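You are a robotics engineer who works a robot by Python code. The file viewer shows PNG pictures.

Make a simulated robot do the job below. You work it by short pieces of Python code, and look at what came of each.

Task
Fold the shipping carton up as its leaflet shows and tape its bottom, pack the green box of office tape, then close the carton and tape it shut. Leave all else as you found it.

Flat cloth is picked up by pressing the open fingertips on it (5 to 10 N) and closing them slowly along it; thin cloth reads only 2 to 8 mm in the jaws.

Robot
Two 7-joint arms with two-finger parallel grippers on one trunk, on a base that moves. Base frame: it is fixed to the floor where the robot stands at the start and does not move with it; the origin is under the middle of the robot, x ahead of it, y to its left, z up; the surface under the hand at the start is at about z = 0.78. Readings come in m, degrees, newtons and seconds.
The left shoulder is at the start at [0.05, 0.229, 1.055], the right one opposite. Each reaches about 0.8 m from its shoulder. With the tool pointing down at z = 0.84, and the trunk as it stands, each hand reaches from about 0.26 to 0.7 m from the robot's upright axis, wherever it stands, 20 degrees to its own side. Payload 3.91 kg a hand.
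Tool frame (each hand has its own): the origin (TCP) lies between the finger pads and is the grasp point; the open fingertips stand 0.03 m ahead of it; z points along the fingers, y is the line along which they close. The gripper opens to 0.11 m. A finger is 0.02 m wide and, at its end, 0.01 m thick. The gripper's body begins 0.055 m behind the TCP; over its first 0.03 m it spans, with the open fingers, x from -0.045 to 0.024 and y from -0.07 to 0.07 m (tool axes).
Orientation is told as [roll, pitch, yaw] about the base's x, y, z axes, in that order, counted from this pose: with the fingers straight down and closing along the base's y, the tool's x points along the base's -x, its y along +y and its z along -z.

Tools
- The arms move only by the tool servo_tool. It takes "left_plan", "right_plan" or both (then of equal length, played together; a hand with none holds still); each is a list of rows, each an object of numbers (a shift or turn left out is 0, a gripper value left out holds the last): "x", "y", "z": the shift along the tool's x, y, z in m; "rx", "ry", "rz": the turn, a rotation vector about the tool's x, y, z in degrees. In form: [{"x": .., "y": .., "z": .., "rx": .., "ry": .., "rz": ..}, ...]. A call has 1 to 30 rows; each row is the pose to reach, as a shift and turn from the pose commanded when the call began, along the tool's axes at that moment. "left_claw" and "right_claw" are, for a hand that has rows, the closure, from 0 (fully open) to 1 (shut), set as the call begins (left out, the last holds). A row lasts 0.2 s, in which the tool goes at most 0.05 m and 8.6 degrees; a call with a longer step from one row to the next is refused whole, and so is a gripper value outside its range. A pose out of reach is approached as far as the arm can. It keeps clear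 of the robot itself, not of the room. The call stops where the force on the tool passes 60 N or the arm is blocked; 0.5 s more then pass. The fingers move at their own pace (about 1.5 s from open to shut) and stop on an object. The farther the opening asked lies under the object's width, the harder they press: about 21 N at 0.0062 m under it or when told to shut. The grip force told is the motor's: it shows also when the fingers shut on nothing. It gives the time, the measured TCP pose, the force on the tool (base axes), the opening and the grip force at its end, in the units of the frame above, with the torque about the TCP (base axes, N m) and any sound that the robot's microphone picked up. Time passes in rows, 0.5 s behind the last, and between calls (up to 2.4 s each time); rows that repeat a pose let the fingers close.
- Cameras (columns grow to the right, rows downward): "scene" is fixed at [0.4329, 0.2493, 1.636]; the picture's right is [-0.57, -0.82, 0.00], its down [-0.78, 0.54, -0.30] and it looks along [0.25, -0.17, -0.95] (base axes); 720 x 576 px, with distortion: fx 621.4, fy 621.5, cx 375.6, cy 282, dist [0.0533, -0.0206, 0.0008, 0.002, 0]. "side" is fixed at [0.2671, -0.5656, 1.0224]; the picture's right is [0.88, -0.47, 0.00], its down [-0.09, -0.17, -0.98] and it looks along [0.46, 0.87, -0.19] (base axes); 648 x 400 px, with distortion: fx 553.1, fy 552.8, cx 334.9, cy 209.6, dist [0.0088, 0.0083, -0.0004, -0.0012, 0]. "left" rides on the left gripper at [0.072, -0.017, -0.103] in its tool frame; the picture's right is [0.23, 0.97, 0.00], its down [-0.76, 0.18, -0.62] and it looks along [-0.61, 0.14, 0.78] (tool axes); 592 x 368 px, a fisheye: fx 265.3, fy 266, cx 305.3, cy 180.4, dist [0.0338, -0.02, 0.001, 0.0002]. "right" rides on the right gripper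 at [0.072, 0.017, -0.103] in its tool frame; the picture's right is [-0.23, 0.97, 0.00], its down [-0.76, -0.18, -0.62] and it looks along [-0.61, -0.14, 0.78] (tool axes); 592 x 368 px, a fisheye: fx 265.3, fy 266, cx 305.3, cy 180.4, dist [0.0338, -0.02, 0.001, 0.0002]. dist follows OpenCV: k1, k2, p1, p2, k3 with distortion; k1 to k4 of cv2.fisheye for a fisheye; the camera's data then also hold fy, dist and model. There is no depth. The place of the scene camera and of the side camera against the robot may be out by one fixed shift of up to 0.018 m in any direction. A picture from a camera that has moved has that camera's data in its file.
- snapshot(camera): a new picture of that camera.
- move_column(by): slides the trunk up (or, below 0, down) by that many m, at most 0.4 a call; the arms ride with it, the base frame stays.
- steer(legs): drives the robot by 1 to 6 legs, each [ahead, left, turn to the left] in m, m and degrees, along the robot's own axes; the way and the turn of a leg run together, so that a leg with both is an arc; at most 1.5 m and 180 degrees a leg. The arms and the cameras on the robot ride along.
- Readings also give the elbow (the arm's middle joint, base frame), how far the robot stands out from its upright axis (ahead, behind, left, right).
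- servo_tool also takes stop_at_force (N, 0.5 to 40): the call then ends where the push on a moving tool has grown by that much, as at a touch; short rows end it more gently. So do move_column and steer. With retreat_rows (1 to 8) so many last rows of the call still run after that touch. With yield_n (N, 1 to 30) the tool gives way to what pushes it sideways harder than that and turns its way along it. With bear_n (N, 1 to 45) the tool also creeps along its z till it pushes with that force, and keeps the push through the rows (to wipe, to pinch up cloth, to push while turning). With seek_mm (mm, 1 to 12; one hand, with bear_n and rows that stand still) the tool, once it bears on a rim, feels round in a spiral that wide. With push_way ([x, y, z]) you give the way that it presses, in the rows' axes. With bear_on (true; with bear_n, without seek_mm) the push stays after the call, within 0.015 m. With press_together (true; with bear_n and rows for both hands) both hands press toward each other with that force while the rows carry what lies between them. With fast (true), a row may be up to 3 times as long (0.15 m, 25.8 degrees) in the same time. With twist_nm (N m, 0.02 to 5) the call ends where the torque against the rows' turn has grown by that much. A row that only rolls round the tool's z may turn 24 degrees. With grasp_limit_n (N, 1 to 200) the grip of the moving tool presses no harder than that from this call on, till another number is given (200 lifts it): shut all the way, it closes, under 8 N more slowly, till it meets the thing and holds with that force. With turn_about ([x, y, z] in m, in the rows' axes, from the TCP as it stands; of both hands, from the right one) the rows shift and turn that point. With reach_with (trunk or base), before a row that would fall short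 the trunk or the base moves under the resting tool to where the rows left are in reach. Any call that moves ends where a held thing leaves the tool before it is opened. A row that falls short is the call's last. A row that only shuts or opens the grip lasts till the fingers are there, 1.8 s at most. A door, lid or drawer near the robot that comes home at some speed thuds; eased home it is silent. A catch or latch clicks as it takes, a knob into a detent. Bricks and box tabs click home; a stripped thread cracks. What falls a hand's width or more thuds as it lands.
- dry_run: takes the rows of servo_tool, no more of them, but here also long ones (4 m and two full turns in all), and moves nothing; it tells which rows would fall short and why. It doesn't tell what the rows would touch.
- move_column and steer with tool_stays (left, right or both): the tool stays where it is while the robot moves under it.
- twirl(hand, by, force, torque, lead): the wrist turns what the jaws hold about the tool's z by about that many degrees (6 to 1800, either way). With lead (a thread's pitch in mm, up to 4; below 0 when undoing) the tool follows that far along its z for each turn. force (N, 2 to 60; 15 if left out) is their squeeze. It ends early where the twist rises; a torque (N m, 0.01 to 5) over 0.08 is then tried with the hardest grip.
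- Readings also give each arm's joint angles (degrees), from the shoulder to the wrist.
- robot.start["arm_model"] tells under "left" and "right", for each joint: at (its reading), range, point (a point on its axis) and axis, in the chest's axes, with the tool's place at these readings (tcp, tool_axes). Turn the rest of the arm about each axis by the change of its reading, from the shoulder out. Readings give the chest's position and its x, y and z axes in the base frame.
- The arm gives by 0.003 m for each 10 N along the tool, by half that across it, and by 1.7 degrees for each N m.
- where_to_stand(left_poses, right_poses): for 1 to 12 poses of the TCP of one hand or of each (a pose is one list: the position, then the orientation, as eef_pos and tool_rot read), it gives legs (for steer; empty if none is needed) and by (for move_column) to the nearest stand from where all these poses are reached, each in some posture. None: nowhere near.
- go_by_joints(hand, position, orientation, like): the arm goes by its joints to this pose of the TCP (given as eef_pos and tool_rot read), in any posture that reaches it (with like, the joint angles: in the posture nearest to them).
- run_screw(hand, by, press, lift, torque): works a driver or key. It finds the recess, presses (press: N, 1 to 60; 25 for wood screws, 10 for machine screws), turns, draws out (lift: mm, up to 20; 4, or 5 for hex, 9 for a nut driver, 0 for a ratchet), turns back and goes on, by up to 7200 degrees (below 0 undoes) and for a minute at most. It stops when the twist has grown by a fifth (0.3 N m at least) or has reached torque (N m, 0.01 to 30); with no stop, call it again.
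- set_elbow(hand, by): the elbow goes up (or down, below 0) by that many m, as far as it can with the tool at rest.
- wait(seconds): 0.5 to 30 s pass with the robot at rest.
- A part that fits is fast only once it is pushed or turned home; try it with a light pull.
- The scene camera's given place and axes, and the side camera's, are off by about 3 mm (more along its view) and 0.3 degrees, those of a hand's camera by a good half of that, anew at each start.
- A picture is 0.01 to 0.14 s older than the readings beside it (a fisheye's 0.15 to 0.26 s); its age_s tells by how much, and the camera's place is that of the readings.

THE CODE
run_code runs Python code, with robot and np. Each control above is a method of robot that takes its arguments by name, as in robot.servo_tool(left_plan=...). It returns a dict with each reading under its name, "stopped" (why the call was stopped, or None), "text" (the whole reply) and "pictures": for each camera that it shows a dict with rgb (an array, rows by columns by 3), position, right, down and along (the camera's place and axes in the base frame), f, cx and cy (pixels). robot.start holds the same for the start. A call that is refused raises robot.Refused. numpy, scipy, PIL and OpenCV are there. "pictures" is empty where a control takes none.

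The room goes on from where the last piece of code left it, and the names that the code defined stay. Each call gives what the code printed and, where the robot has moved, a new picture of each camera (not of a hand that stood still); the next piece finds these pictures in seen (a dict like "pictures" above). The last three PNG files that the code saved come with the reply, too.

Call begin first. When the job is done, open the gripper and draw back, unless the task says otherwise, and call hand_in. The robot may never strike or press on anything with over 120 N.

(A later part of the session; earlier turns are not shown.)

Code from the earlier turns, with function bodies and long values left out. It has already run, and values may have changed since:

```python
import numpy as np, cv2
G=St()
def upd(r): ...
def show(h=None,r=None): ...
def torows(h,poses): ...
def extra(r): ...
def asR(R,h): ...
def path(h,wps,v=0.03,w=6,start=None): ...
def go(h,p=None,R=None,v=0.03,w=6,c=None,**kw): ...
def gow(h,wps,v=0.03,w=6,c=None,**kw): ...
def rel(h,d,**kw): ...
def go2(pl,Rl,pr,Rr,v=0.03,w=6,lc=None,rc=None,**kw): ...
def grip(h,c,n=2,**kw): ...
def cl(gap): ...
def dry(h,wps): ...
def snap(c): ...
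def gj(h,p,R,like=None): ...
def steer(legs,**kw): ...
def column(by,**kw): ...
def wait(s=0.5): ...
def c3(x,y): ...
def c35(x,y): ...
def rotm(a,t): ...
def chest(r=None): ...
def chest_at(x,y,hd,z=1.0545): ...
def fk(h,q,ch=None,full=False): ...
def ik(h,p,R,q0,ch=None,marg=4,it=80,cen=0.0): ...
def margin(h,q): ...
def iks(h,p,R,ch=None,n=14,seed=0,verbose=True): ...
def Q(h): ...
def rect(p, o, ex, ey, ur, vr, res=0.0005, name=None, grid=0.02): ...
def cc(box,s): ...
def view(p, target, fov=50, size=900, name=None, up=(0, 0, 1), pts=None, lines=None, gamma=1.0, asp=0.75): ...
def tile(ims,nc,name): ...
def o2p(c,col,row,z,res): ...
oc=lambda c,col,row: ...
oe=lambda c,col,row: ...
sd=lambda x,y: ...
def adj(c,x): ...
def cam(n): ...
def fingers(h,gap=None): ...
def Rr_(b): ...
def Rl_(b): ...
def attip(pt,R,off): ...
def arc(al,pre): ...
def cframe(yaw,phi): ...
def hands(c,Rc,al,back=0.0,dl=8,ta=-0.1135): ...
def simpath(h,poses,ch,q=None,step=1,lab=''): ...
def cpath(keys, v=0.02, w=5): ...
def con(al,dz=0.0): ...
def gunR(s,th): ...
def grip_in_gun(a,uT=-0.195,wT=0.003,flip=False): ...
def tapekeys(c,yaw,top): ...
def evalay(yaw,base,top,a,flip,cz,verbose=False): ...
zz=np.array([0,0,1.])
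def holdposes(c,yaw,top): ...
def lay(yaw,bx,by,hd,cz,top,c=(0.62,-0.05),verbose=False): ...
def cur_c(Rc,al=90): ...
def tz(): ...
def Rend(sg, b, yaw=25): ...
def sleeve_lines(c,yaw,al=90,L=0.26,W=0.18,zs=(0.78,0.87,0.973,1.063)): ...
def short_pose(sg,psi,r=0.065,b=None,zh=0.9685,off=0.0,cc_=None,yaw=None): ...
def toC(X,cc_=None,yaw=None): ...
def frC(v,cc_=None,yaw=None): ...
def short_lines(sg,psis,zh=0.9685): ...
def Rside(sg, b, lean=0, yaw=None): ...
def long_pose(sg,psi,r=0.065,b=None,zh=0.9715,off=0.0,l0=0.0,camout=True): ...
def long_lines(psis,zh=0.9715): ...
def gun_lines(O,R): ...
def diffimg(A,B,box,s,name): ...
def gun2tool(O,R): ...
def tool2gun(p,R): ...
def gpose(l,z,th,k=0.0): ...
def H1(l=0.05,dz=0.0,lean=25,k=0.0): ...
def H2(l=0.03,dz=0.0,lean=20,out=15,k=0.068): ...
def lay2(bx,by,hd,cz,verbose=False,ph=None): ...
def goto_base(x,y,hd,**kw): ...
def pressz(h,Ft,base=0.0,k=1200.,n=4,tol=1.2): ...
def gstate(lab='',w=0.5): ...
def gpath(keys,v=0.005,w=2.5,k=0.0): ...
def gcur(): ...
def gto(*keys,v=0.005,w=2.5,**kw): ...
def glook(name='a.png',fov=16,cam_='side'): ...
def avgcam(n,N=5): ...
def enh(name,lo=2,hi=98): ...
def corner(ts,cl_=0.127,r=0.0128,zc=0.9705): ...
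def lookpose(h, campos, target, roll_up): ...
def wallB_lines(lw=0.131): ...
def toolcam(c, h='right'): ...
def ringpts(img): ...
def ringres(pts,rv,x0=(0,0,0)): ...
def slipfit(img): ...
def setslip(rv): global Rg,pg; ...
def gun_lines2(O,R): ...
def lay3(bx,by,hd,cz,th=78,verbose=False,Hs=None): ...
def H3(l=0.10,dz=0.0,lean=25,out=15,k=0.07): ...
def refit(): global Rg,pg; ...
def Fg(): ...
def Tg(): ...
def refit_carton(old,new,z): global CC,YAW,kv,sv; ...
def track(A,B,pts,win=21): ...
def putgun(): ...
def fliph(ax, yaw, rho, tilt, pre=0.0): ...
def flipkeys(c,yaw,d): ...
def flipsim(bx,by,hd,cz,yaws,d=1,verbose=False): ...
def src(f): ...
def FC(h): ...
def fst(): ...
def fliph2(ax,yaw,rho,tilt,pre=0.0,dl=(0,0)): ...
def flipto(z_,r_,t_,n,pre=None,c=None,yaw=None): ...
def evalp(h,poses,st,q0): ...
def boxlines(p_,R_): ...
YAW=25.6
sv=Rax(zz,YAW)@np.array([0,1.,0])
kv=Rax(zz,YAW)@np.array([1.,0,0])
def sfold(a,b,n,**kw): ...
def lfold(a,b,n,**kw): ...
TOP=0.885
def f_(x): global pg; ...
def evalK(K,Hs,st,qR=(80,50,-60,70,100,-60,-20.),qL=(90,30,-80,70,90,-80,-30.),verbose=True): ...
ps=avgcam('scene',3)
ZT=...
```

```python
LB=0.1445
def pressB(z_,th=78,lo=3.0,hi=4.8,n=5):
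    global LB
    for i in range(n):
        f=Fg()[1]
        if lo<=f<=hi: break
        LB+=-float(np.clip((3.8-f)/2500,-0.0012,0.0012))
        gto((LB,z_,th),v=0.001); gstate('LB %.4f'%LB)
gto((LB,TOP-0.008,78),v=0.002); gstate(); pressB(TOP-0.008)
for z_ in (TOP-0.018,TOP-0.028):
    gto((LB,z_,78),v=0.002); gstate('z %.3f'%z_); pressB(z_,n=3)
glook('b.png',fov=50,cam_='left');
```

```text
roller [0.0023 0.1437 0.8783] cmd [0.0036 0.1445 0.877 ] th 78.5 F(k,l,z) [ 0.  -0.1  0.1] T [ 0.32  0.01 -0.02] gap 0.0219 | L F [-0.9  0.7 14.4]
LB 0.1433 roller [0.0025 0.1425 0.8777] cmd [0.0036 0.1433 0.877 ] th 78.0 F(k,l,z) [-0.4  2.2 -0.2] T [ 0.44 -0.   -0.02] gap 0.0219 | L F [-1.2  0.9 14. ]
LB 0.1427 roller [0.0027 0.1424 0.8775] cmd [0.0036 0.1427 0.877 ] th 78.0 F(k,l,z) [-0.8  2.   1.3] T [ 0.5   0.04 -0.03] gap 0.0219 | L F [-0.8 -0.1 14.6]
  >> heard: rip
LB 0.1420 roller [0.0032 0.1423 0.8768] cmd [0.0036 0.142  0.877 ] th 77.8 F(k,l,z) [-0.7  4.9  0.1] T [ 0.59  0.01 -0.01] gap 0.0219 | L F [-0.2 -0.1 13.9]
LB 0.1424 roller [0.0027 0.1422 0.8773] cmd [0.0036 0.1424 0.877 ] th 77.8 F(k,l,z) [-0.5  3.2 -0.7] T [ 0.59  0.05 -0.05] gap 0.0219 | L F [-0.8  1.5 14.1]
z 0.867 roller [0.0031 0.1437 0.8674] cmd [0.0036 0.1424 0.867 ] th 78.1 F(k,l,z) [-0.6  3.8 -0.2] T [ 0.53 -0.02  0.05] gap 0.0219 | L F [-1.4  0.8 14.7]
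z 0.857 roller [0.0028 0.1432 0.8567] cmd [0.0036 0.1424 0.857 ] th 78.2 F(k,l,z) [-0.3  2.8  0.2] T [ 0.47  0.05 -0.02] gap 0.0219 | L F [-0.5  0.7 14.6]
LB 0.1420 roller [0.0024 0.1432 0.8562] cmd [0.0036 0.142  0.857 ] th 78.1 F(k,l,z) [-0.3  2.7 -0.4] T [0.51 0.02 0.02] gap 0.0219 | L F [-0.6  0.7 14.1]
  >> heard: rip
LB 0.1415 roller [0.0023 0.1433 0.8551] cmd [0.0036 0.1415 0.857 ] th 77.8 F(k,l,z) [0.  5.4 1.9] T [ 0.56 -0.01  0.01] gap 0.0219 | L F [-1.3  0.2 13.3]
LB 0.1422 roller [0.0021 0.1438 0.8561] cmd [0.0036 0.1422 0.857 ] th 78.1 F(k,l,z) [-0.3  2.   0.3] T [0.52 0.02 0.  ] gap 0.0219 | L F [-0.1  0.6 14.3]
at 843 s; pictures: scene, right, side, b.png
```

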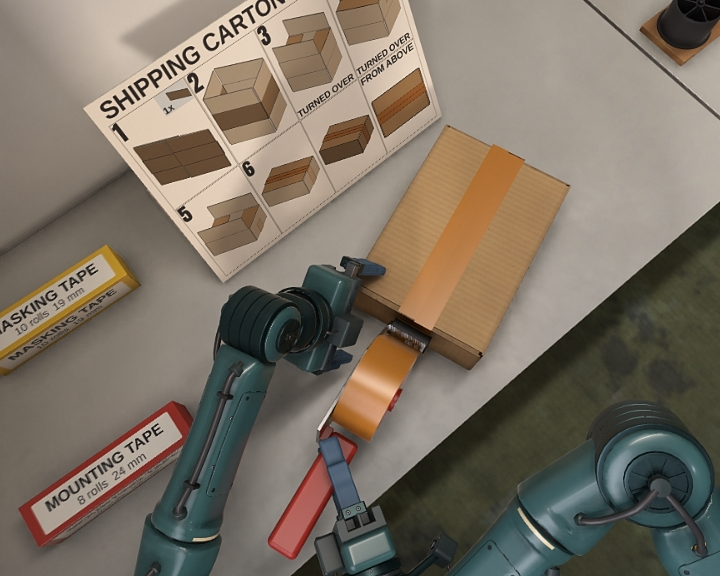

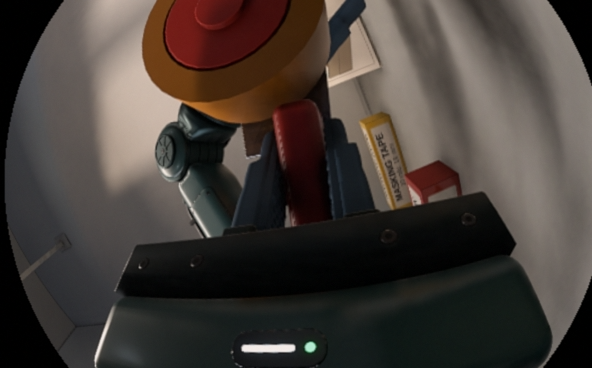

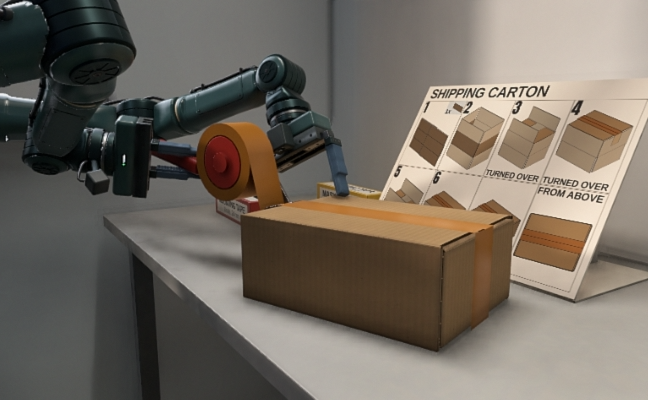

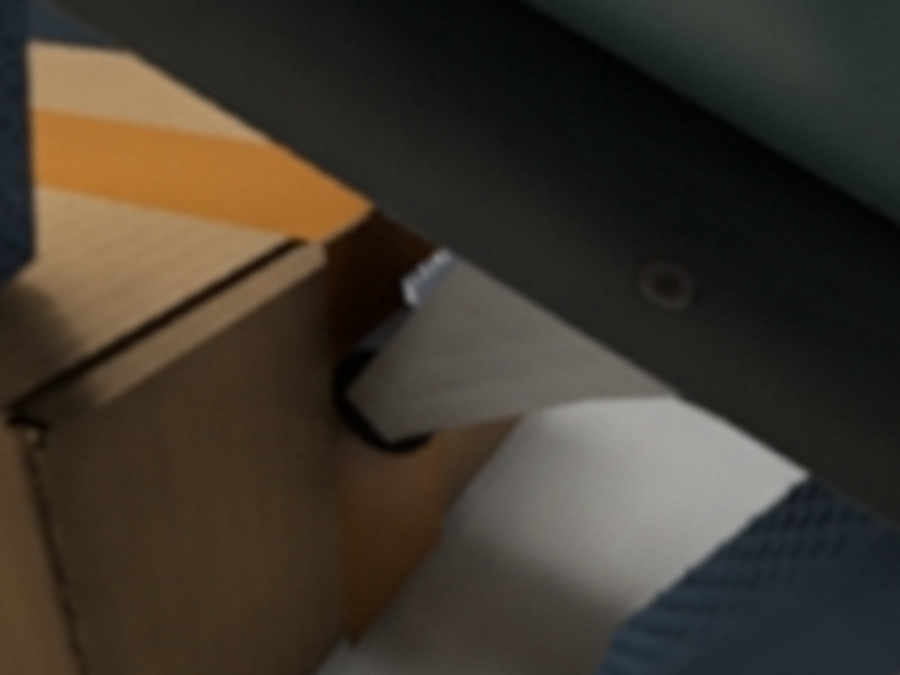

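```python
LB=0.1418
for z_ in (TOP-0.038,TOP-0.046,TOP-0.053,TOP-0.060,TOP-0.067):
    gto((LB,z_,78),v=0.002); gstate('z %.3f'%z_); pressB(z_,lo=3.2,hi=5.5,n=2)
show('right'); glook('b.png',fov=50,cam_='left');
```

```text
>> heard: rip
z 0.847 roller [0.0027 0.1425 0.845 ] cmd [0.0036 0.1418 0.847 ] th 77.9 F(k,l,z) [0.1 4.5 0.3] T [0.56 0.03 0.03] gap 0.0219 | L F [-0.1  1.2 13.9]
z 0.839 roller [0.0026 0.1442 0.8394] cmd [0.0036 0.1418 0.839 ] th 78.0 F(k,l,z) [-0.1  3.4  0.1] T [ 0.51  0.05 -0.06] gap 0.0219 | L F [-1.2  0.5 13.7]
  >> heard: snap, rip
z 0.832 roller [0.0028 0.1427 0.832 ] cmd [0.0036 0.1418 0.832 ] th 78.0 F(k,l,z) [0.3 4.8 0.5] T [0.55 0.04 0.05] gap 0.0219 | L F [ 0.4  0.6 14.1]
z 0.825 roller [0.0025 0.1439 0.8243] cmd [0.0036 0.1418 0.825 ] th 78.1 F(k,l,z) [0.9 2.2 0.7] T [ 0.5   0.   -0.01] gap 0.0219 | L F [-0.4  0.1 14.1]
LB 0.1412 roller [0.0021 0.1439 0.8241] cmd [0.0036 0.1412 0.825 ] th 77.8 F(k,l,z) [0.5 5.6 0.3] T [0.63 0.04 0.  ] gap 0.0219 | L F [-0.8 -1.  14. ]
LB 0.1419 roller [0.0021 0.143  0.8235] cmd [0.0036 0.1419 0.825 ] th 78.0 F(k,l,z) [ 0.   3.3 -0.4] T [ 0.58  0.03 -0.01] gap 0.0219 | L F [-0.5  0.9 13.4]
  >> heard: rip
z 0.818 roller [0.0023 0.1442 0.8182] cmd [0.0036 0.1419 0.818 ] th 77.9 F(k,l,z) [0.8 4.2 0.8] T [0.47 0.05 0.03] gap 0.0219 | L F [-0.   0.7 14. ]
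R p [0.4672, 0.269, 0.8893] rpy [-82.3, -9.3, 74.8] F [-1.1, 4.1, -3.3] T [0.4, 0.25, 0.03] gap 0.0219 gf 21.0 J [102.4, -8.5, -114.8, 111.5, 23.1, -108.9, 43.6]
at 853 s; pictures: scene, right, side, b.png
```

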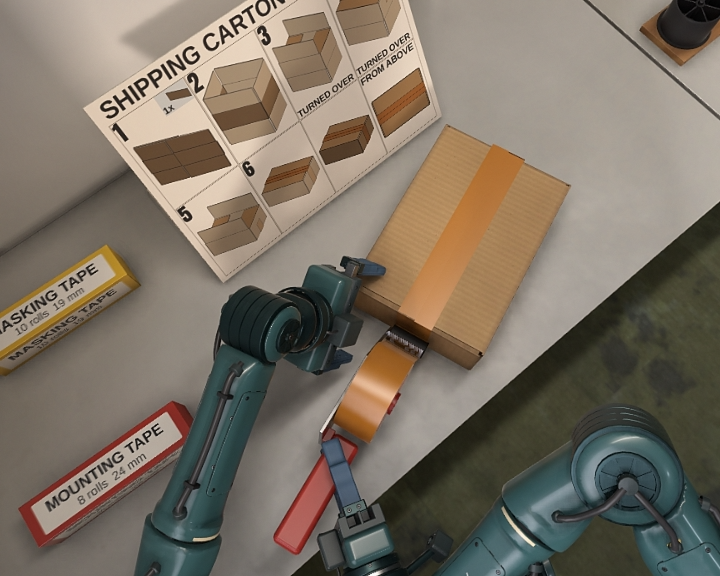

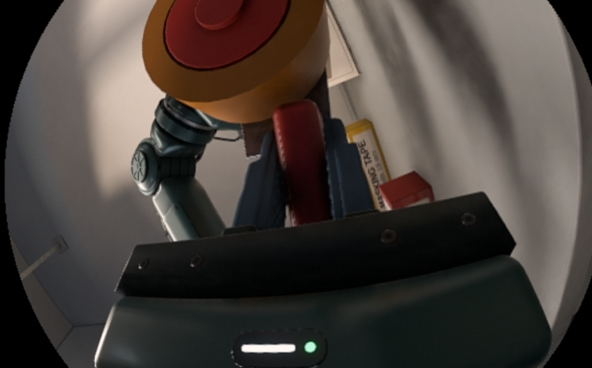

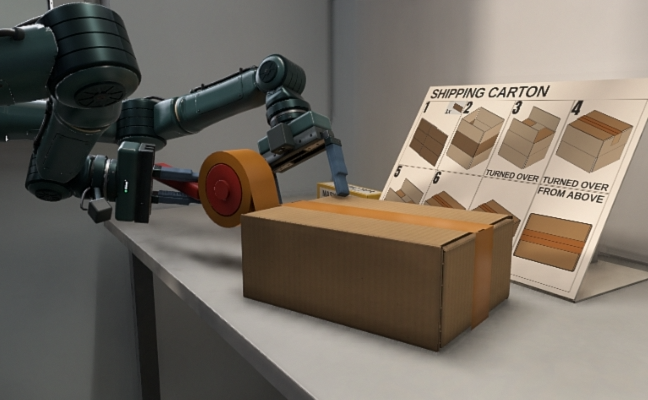

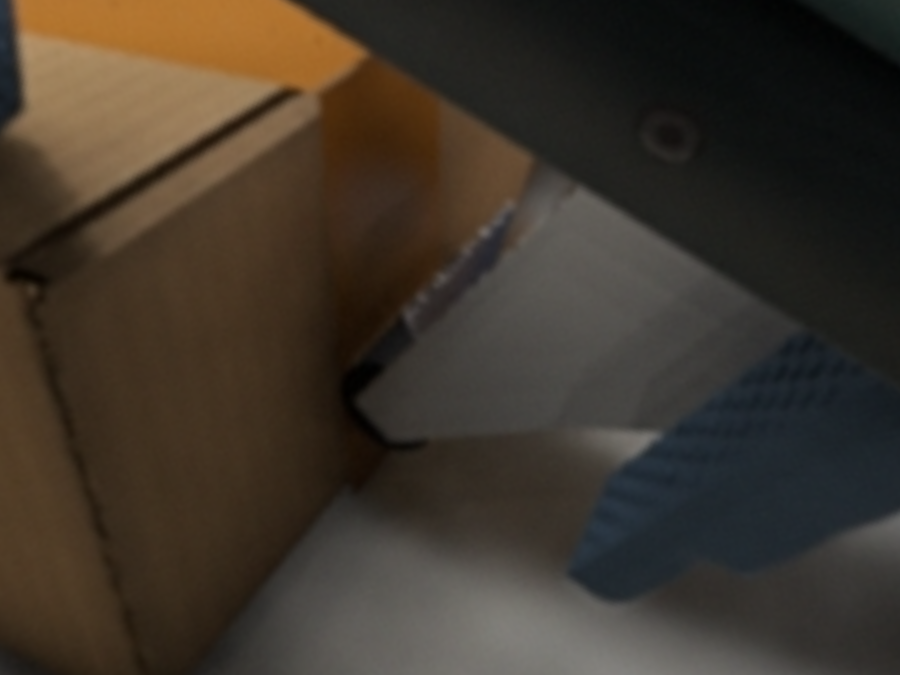

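```python
ps=avgcam('scene',6); pl=avgcam('left',6); pd=avgcam('side',3)
view(ps,frC([0,0.14,0.85]),10,1100,'a.png',up=-sv)
view(pl,frC([0,0.135,0.835]),45,1100,'b.png',gamma=0.65)
view(pd,frC([0,-0.06,0.85]),26,1100,'c.png',gamma=0.8);
```

```text
at 853 s; pictures: a.png, b.png, c.png
```

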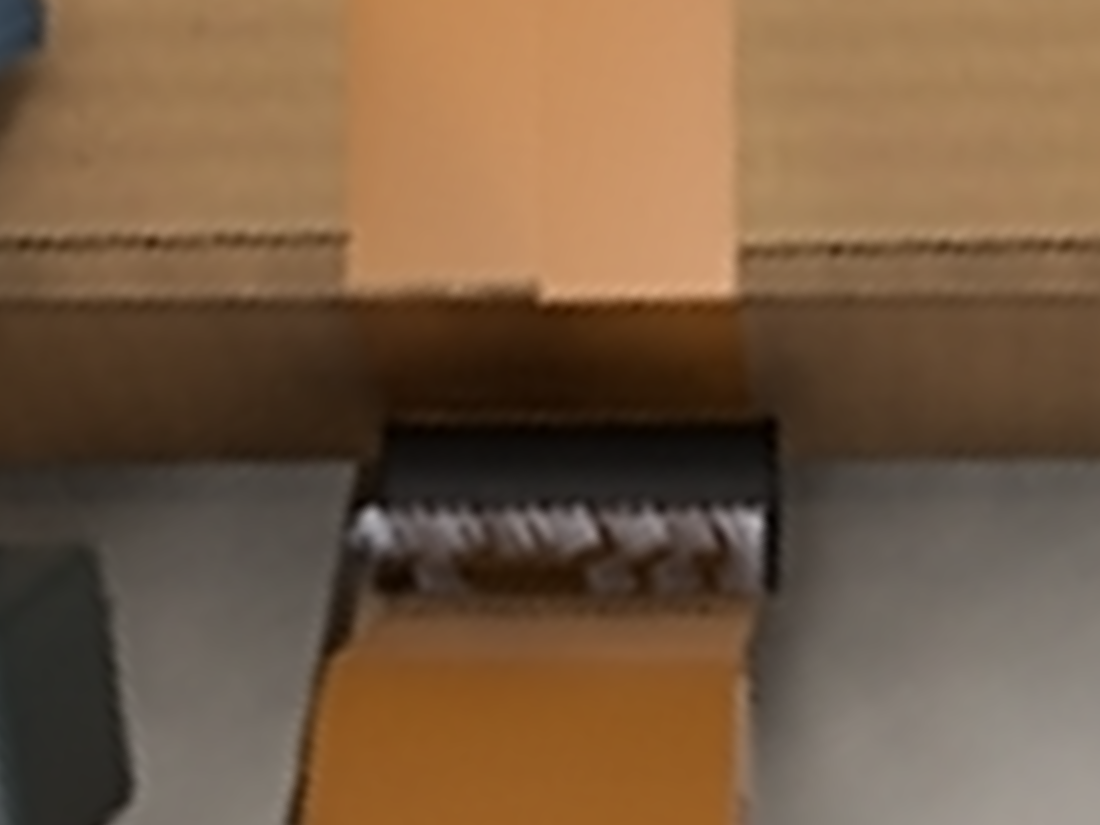

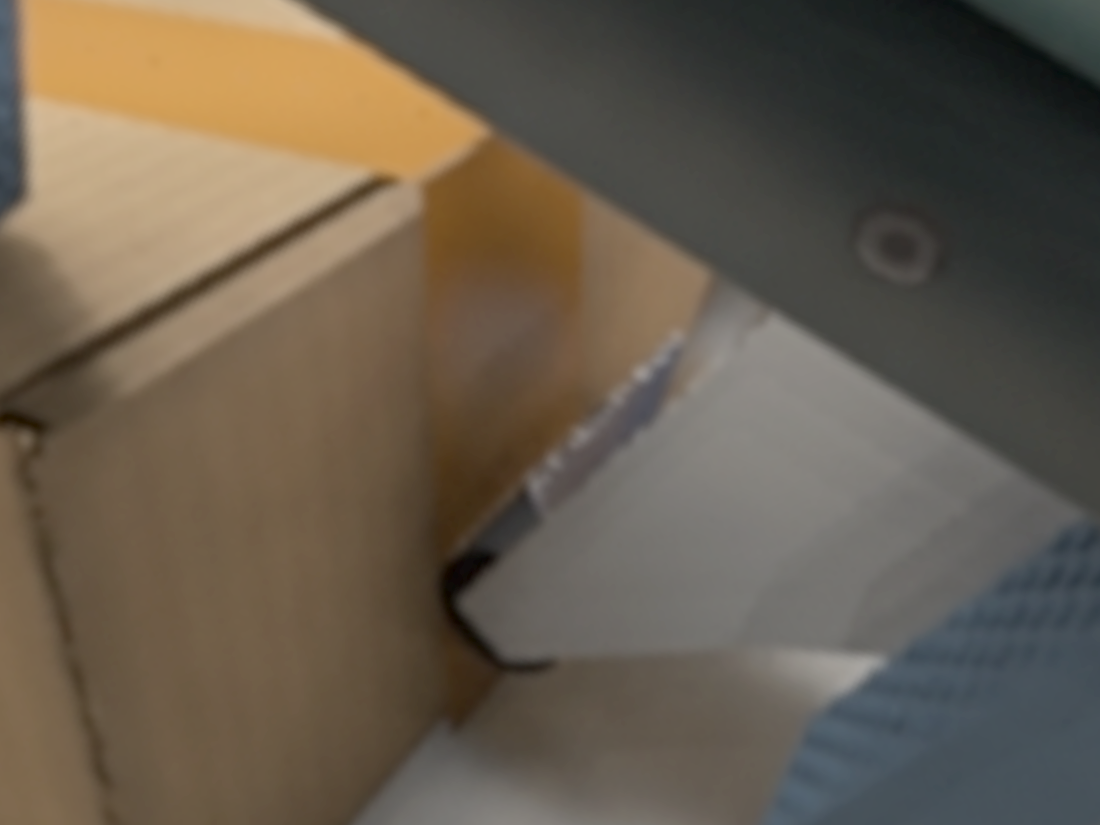

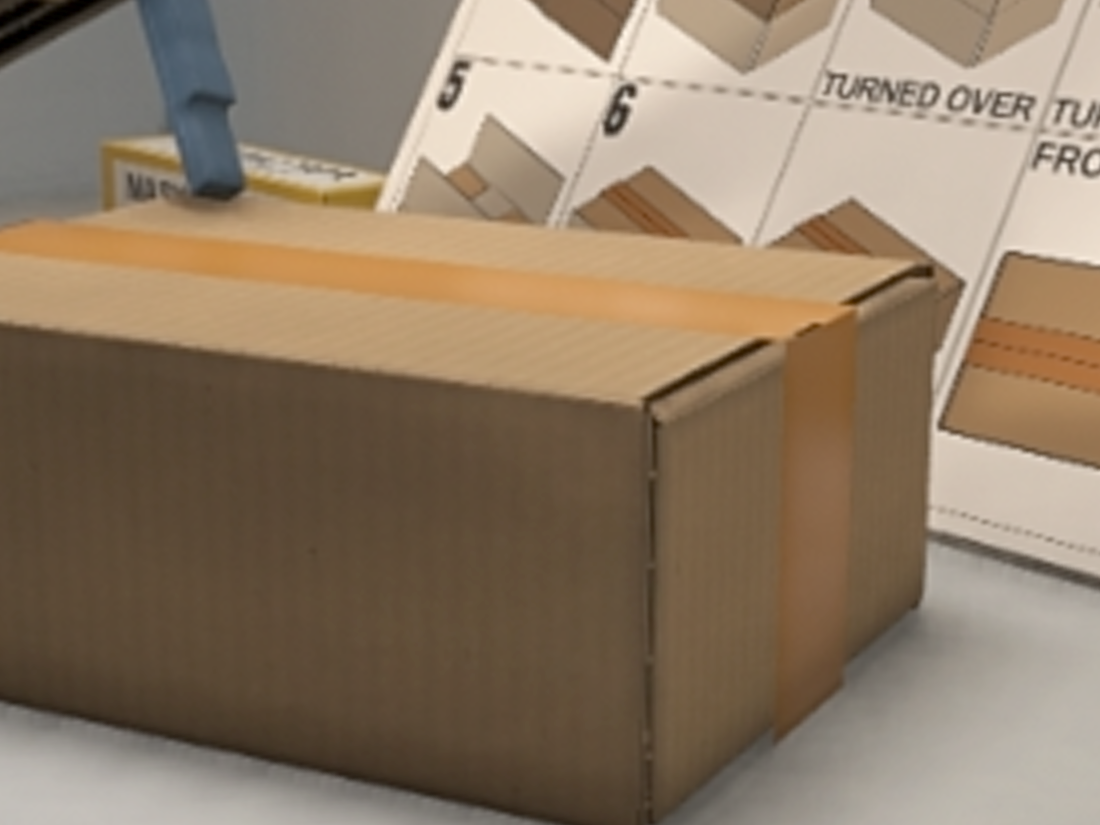

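```python
gto((0.147,TOP-0.066,78),v=0.002); gstate()
gto((0.150,TOP-0.063,58),v=0.002,w=2); gstate()
gto((0.152,TOP-0.062,39.5),v=0.002,w=2); gstate()
pl=avgcam('left',4); view(pl,frC([0,0.135,0.835]),45,1000,'a.png',gamma=0.65);
```

```text
roller [0.0011 0.1464 0.8191] cmd [0.0036 0.147  0.819 ] th 78.4 F(k,l,z) [-0.5  0.4  0.3] T [0.38 0.04 0.  ] gap 0.0219 | L F [-0.5  0.7 14.6]
 roller [0.0028 0.1477 0.8213] cmd [0.0036 0.15   0.822 ] th 58.2 F(k,l,z) [-0.6 -0.3  0.5] T [ 0.34  0.01 -0.03] gap 0.0219 | L F [ 0.6  1.3 14.6]
 roller [0.0025 0.1508 0.8259] cmd [0.0036 0.152  0.823 ] th 39.9 F(k,l,z) [ 0.1 -0.4 -0.4] T [0.25 0.01 0.02] gap 0.0219 | L F [-0.7  0.8 14.1]
at 860 s; pictures: scene, right, side, a.png
```

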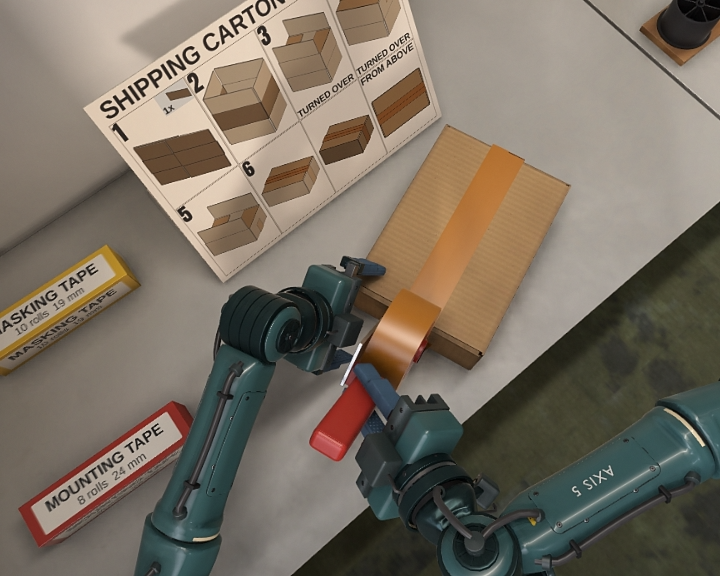

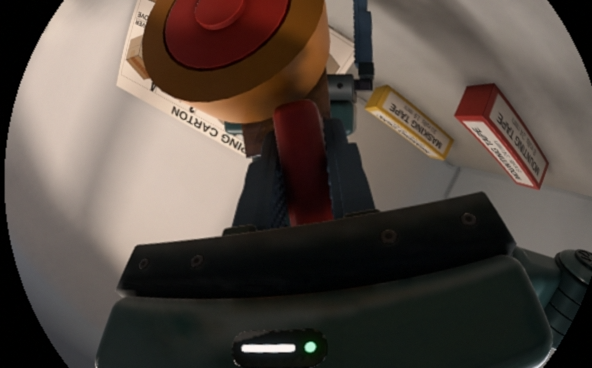

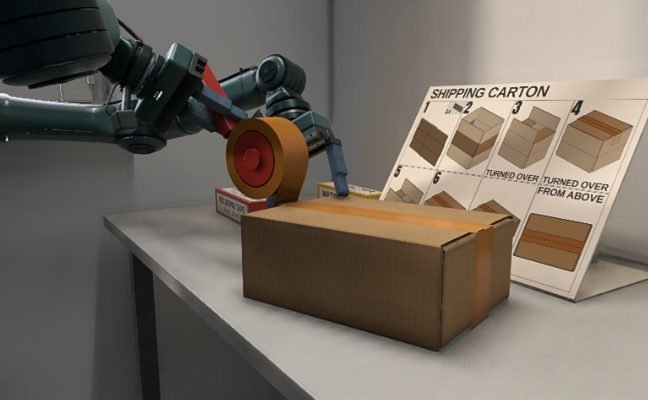

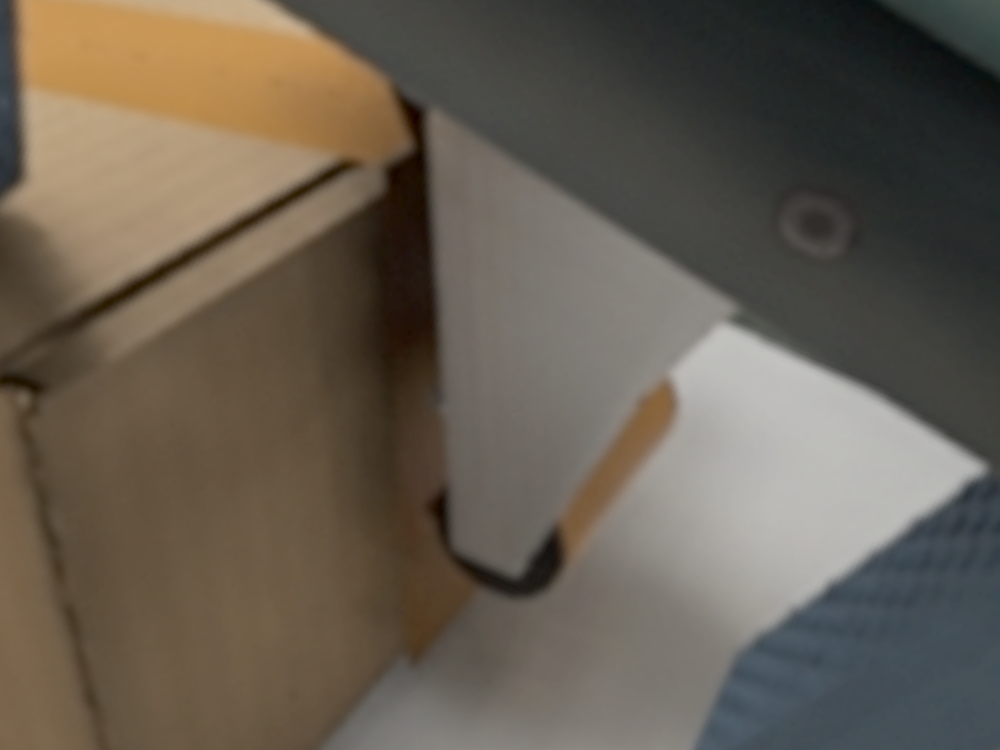

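```python
l_=0.152; cut=False
for i in range(9):
    l_-=0.002 if Fg()[1]<1.2 else 0.0015
    r=gto((l_,TOP-0.062,39.5),v=0.002); t1=r['text']; r2=wait(0.5); gstate('%.4f'%l_,w=0)
    if 'snap' in t1 or 'snap' in r2['text']: cut=True; break
    if Fg()[1]>4.5 or Tg()>0.9: break
print(cut)
pl=avgcam('left',4); view(pl,frC([0,0.135,0.835]),45,1000,'a.png',gamma=0.65);
```

```text
0.1500 roller [0.0037 0.1491 0.8235] cmd [0.0036 0.15   0.823 ] th 39.9 F(k,l,z) [-0.5 -0.5 -0.2] T [0.24 0.01 0.  ] gap 0.0219 | L F [-0.6  0.5 14.9]
0.1480 roller [0.0036 0.1486 0.8243] cmd [0.0036 0.148  0.823 ] th 39.9 F(k,l,z) [-0.4 -0.3 -0.3] T [0.28 0.   0.01] gap 0.0219 | L F [-0.2  0.2 13.6]
0.1460 roller [0.0027 0.1447 0.823 ] cmd [0.0036 0.146  0.823 ] th 39.9 F(k,l,z) [-0.8 -0.5  0. ] T [ 0.24 -0.    0.03] gap 0.0219 | L F [-0.5 -0.2 14.7]
0.1440 roller [0.0034 0.1428 0.8225] cmd [0.0036 0.144  0.823 ] th 39.8 F(k,l,z) [-0.4 -0.4  0.4] T [ 0.26  0.04 -0.01] gap 0.0219 | L F [-0.3  0.8 13.9]
  >> heard: snap
0.1420 roller [0.0027 0.1426 0.8226] cmd [0.0036 0.142  0.823 ] th 39.2 F(k,l,z) [-0.2  2.4  1.2] T [ 0.45  0.01 -0.03] gap 0.0219 | L F [-0.4 -0.1 14.6]
True
at 866 s; pictures: scene, right, side, a.png
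```

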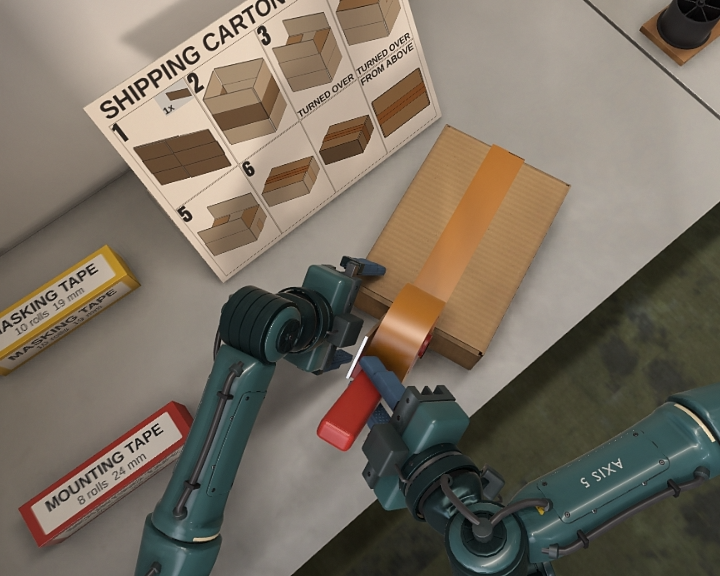

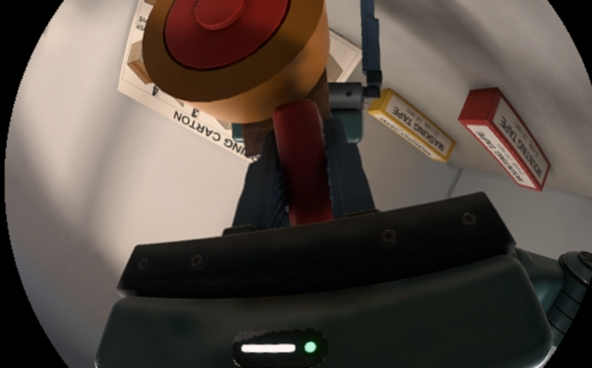

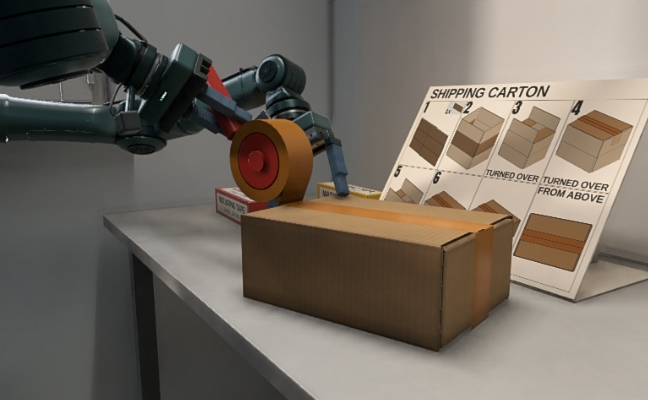

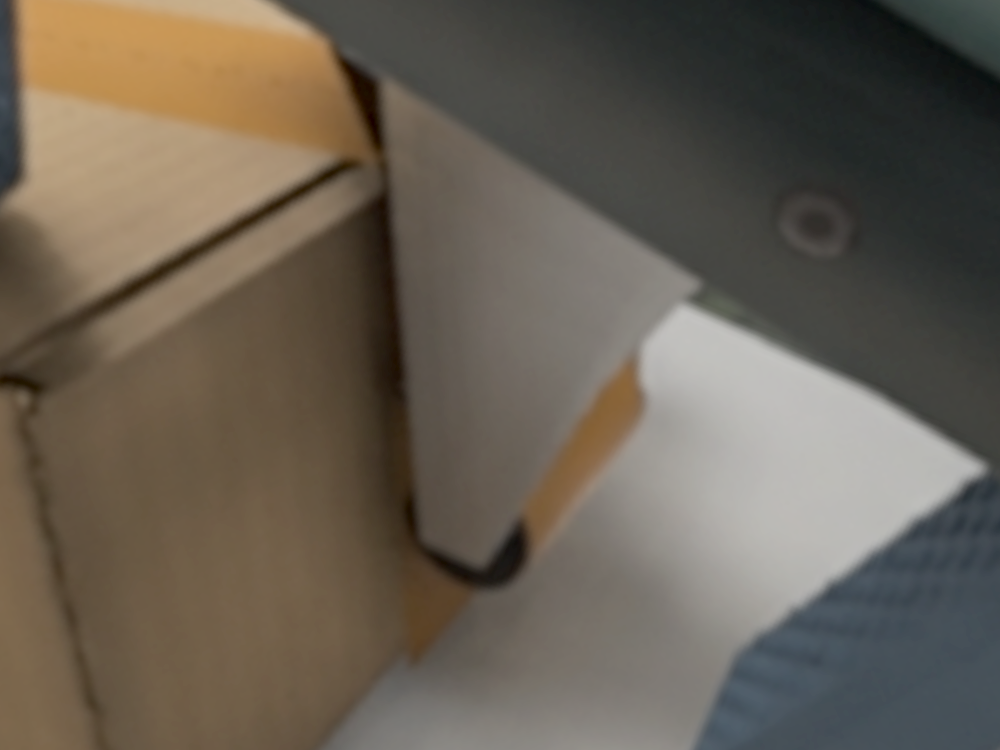

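```python
gto((0.155,TOP-0.062,39.5),v=0.003); gstate()
gto((0.185,TOP-0.055,39.5),v=0.005); gstate()
pl=avgcam('left',4); view(pl,frC([0,0.145,0.835]),55,1000,'a.png',gamma=0.7);
```

```text
roller [0.0015 0.1553 0.8232] cmd [0.0036 0.155  0.823 ] th 39.6 F(k,l,z) [0.  0.1 0. ] T [ 0.3   0.   -0.02] gap 0.0219 | L F [-1.   0.9 14.1]
 roller [0.0025 0.184  0.8287] cmd [0.0036 0.185  0.83  ] th 39.6 F(k,l,z) [-0.2 -0.  -1.1] T [ 0.23  0.02 -0.03] gap 0.0219 | L F [-0.2  1.  13.4]
at 870 s; pictures: scene, right, side, a.png
```

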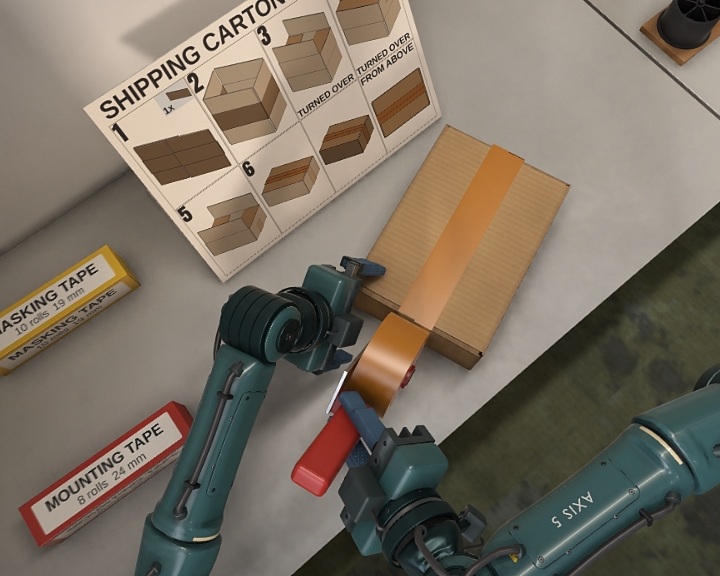

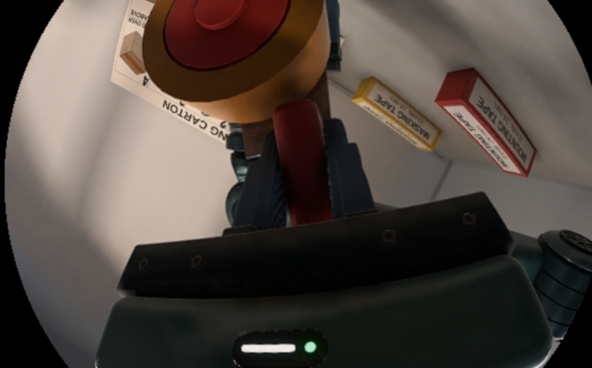

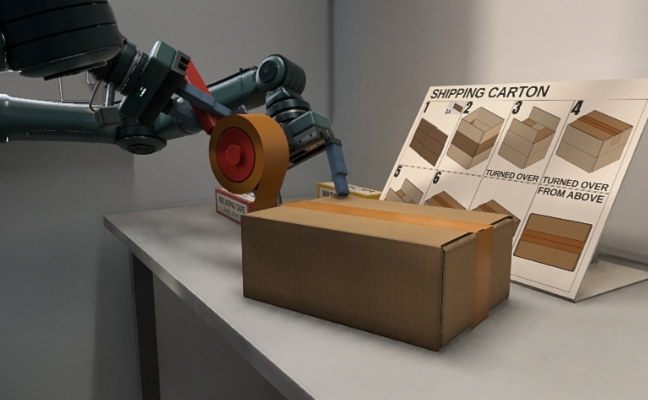

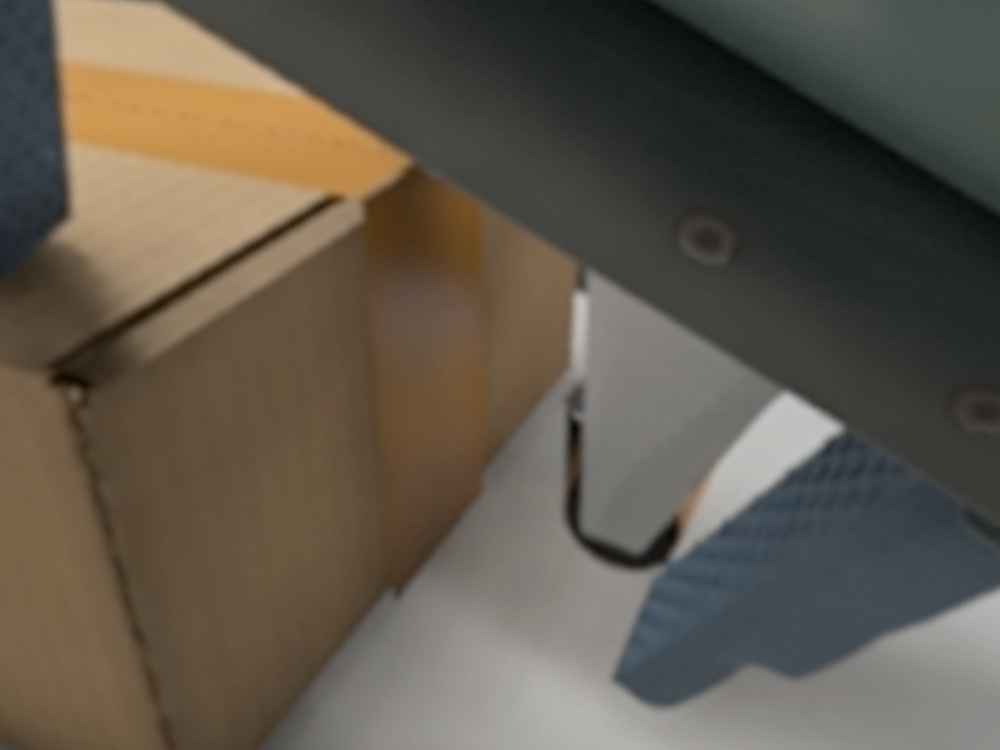

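```python
gto((0.195,TOP+0.0,36),(0.18,TOP+0.06,25),v=0.012,w=3)
gto((0.05,TOP+0.07,5),(-0.06,TOP+0.07,-5),v=0.02,w=3); gstate()
go('left',*H3(dz=0.005),v=0.003,quiet=True); go('left',*H3(dz=0.07),v=0.015,quiet=True)
wp=[(frC([0.03,0.20,0.97]),Rend(1,35,YAW-30)),(frC([0,0.20,0.89]),Rend(1,45,YAW))]
simpath('left',path('left',wp),chest(),step=3); dry('left',wp)
```

```text
>> right hand out of reach, approached as far as the arm can: row 13 (row 13: the arm is stretched; short by 0.027 m and 2.0 degrees)
  !! right off by [-0.0139  0.0227 -0.0013] 2.3
 roller [ 0.0004 -0.0397  0.9554] cmd [ 0.0036 -0.06    0.955 ] th -3.3 F(k,l,z) [-0.1 -0.9  0. ] T [ 0.02  0.05 -0.01] gap 0.0219 | L F [ 0.9  1.4 14.8]
 l 0 [0.603 0.154 0.963] [ 94.  10. -67.  53.  96. -88. -87.] m27  [0.44 0.47 1.03]
 l 3 [0.587 0.159 0.965] [ 95.  14. -71.  61. 102. -84. -67.] m31  [0.44 0.49 1.03]
 l 6 [0.571 0.163 0.968] [ 94.  18. -71.  68. 103. -81. -46.] m34  [0.44 0.51 1.03]
 l 9 [0.555 0.168 0.97 ] [ 93.  21. -71.  75. 103. -79. -26.] m36  [0.44 0.53 1.02]
 l 12 [0.542 0.162 0.93 ] [ 87.  27. -72.  91.  89. -66.  -2.] m49  [0.43 0.56 0.99]
 l 15 [0.528 0.155 0.89 ] [ 82.  29. -75. 103.  68. -60.  25.] m41  [0.43 0.57 0.96]
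every row is in reach
at 881 s; pictures: scene, right, left, side
```

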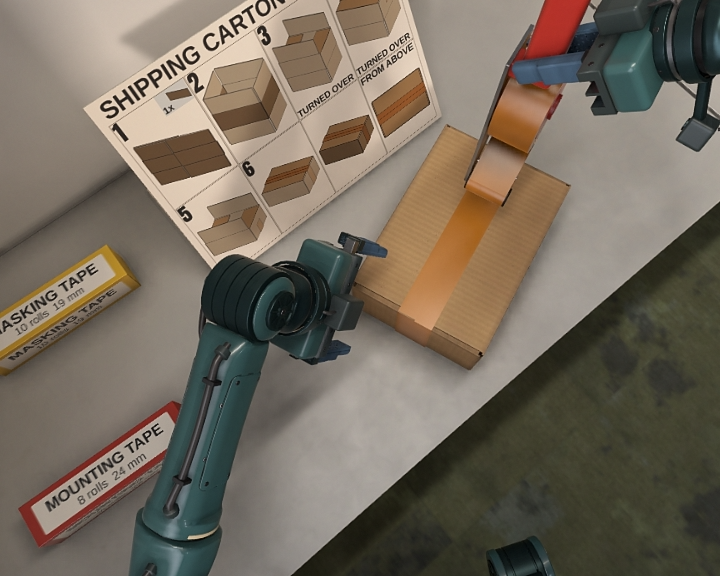

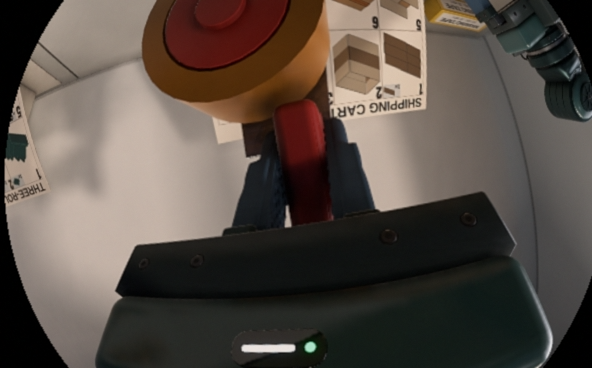

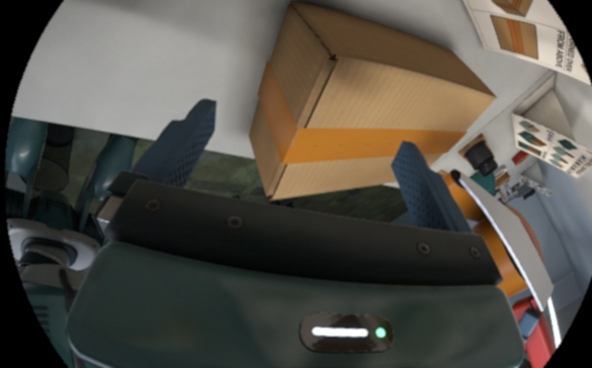

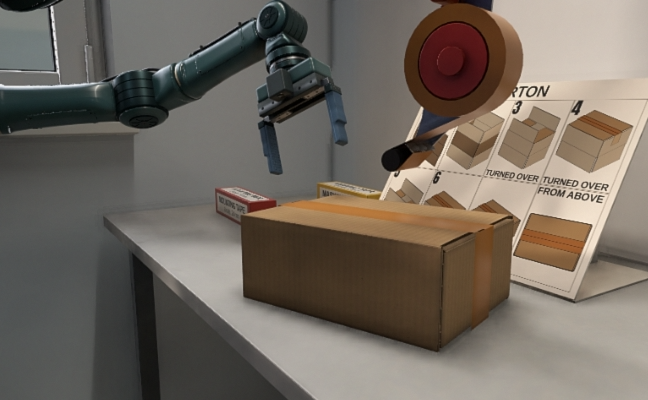

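```python
go('right',*gpose(-0.02,TOP+0.075,-2),v=0.015,quiet=True); gstate()
goto_base(0.11,0.08,-8,tool_stays='both'); column(1.10-G.last['chest position'][2],tool_stays='both')
go('right',*gpose(-0.17,1.0,-15),v=0.025,quiet=True)
gow('left',wp,v=0.02,w=5); wait(0.5); print(G.last['left_elbow'])
pl=avgcam('left',6); rect(pl,frC([0,0.1325,0]),-kv,zz,(-0.11,0.11),(0.765,0.90),res=0.0002,name='a.png',grid=0.02)
view(pl,frC([0,0.1325,0.835]),50,1100,'b.png',gamma=0.8);
```

```text
!! right off by [-0.0126  0.0257 -0.0004] 1.7
 roller [-0.002   0.0007  0.9577] cmd [ 0.   -0.02  0.96] th -0.4 F(k,l,z) [-0.4  0.3 -1. ] T [ 0.05  0.01 -0.01] gap 0.0219 | L F [0.6 0.4 0.1]
None [0.1203, 0.0777, -8.2] [0.1207, 0.0784, 0.9976]
None [0.1207, 0.078, 1.1]
L p [0.5293, 0.1536, 0.8902] rpy [-0.1, -44.9, -64.7] F [-0.4, 0.4, -1.0] T [0.03, 0.03, 0.02] gap 0.1096 gf 0.0 J [48.8, 65.1, -61.3, 132.9, 66.1, -49.4, 8.1]
[0.3549, 0.5518, 1.0087]
at 898 s; pictures: scene, right, left, side, a.png, b.png
```

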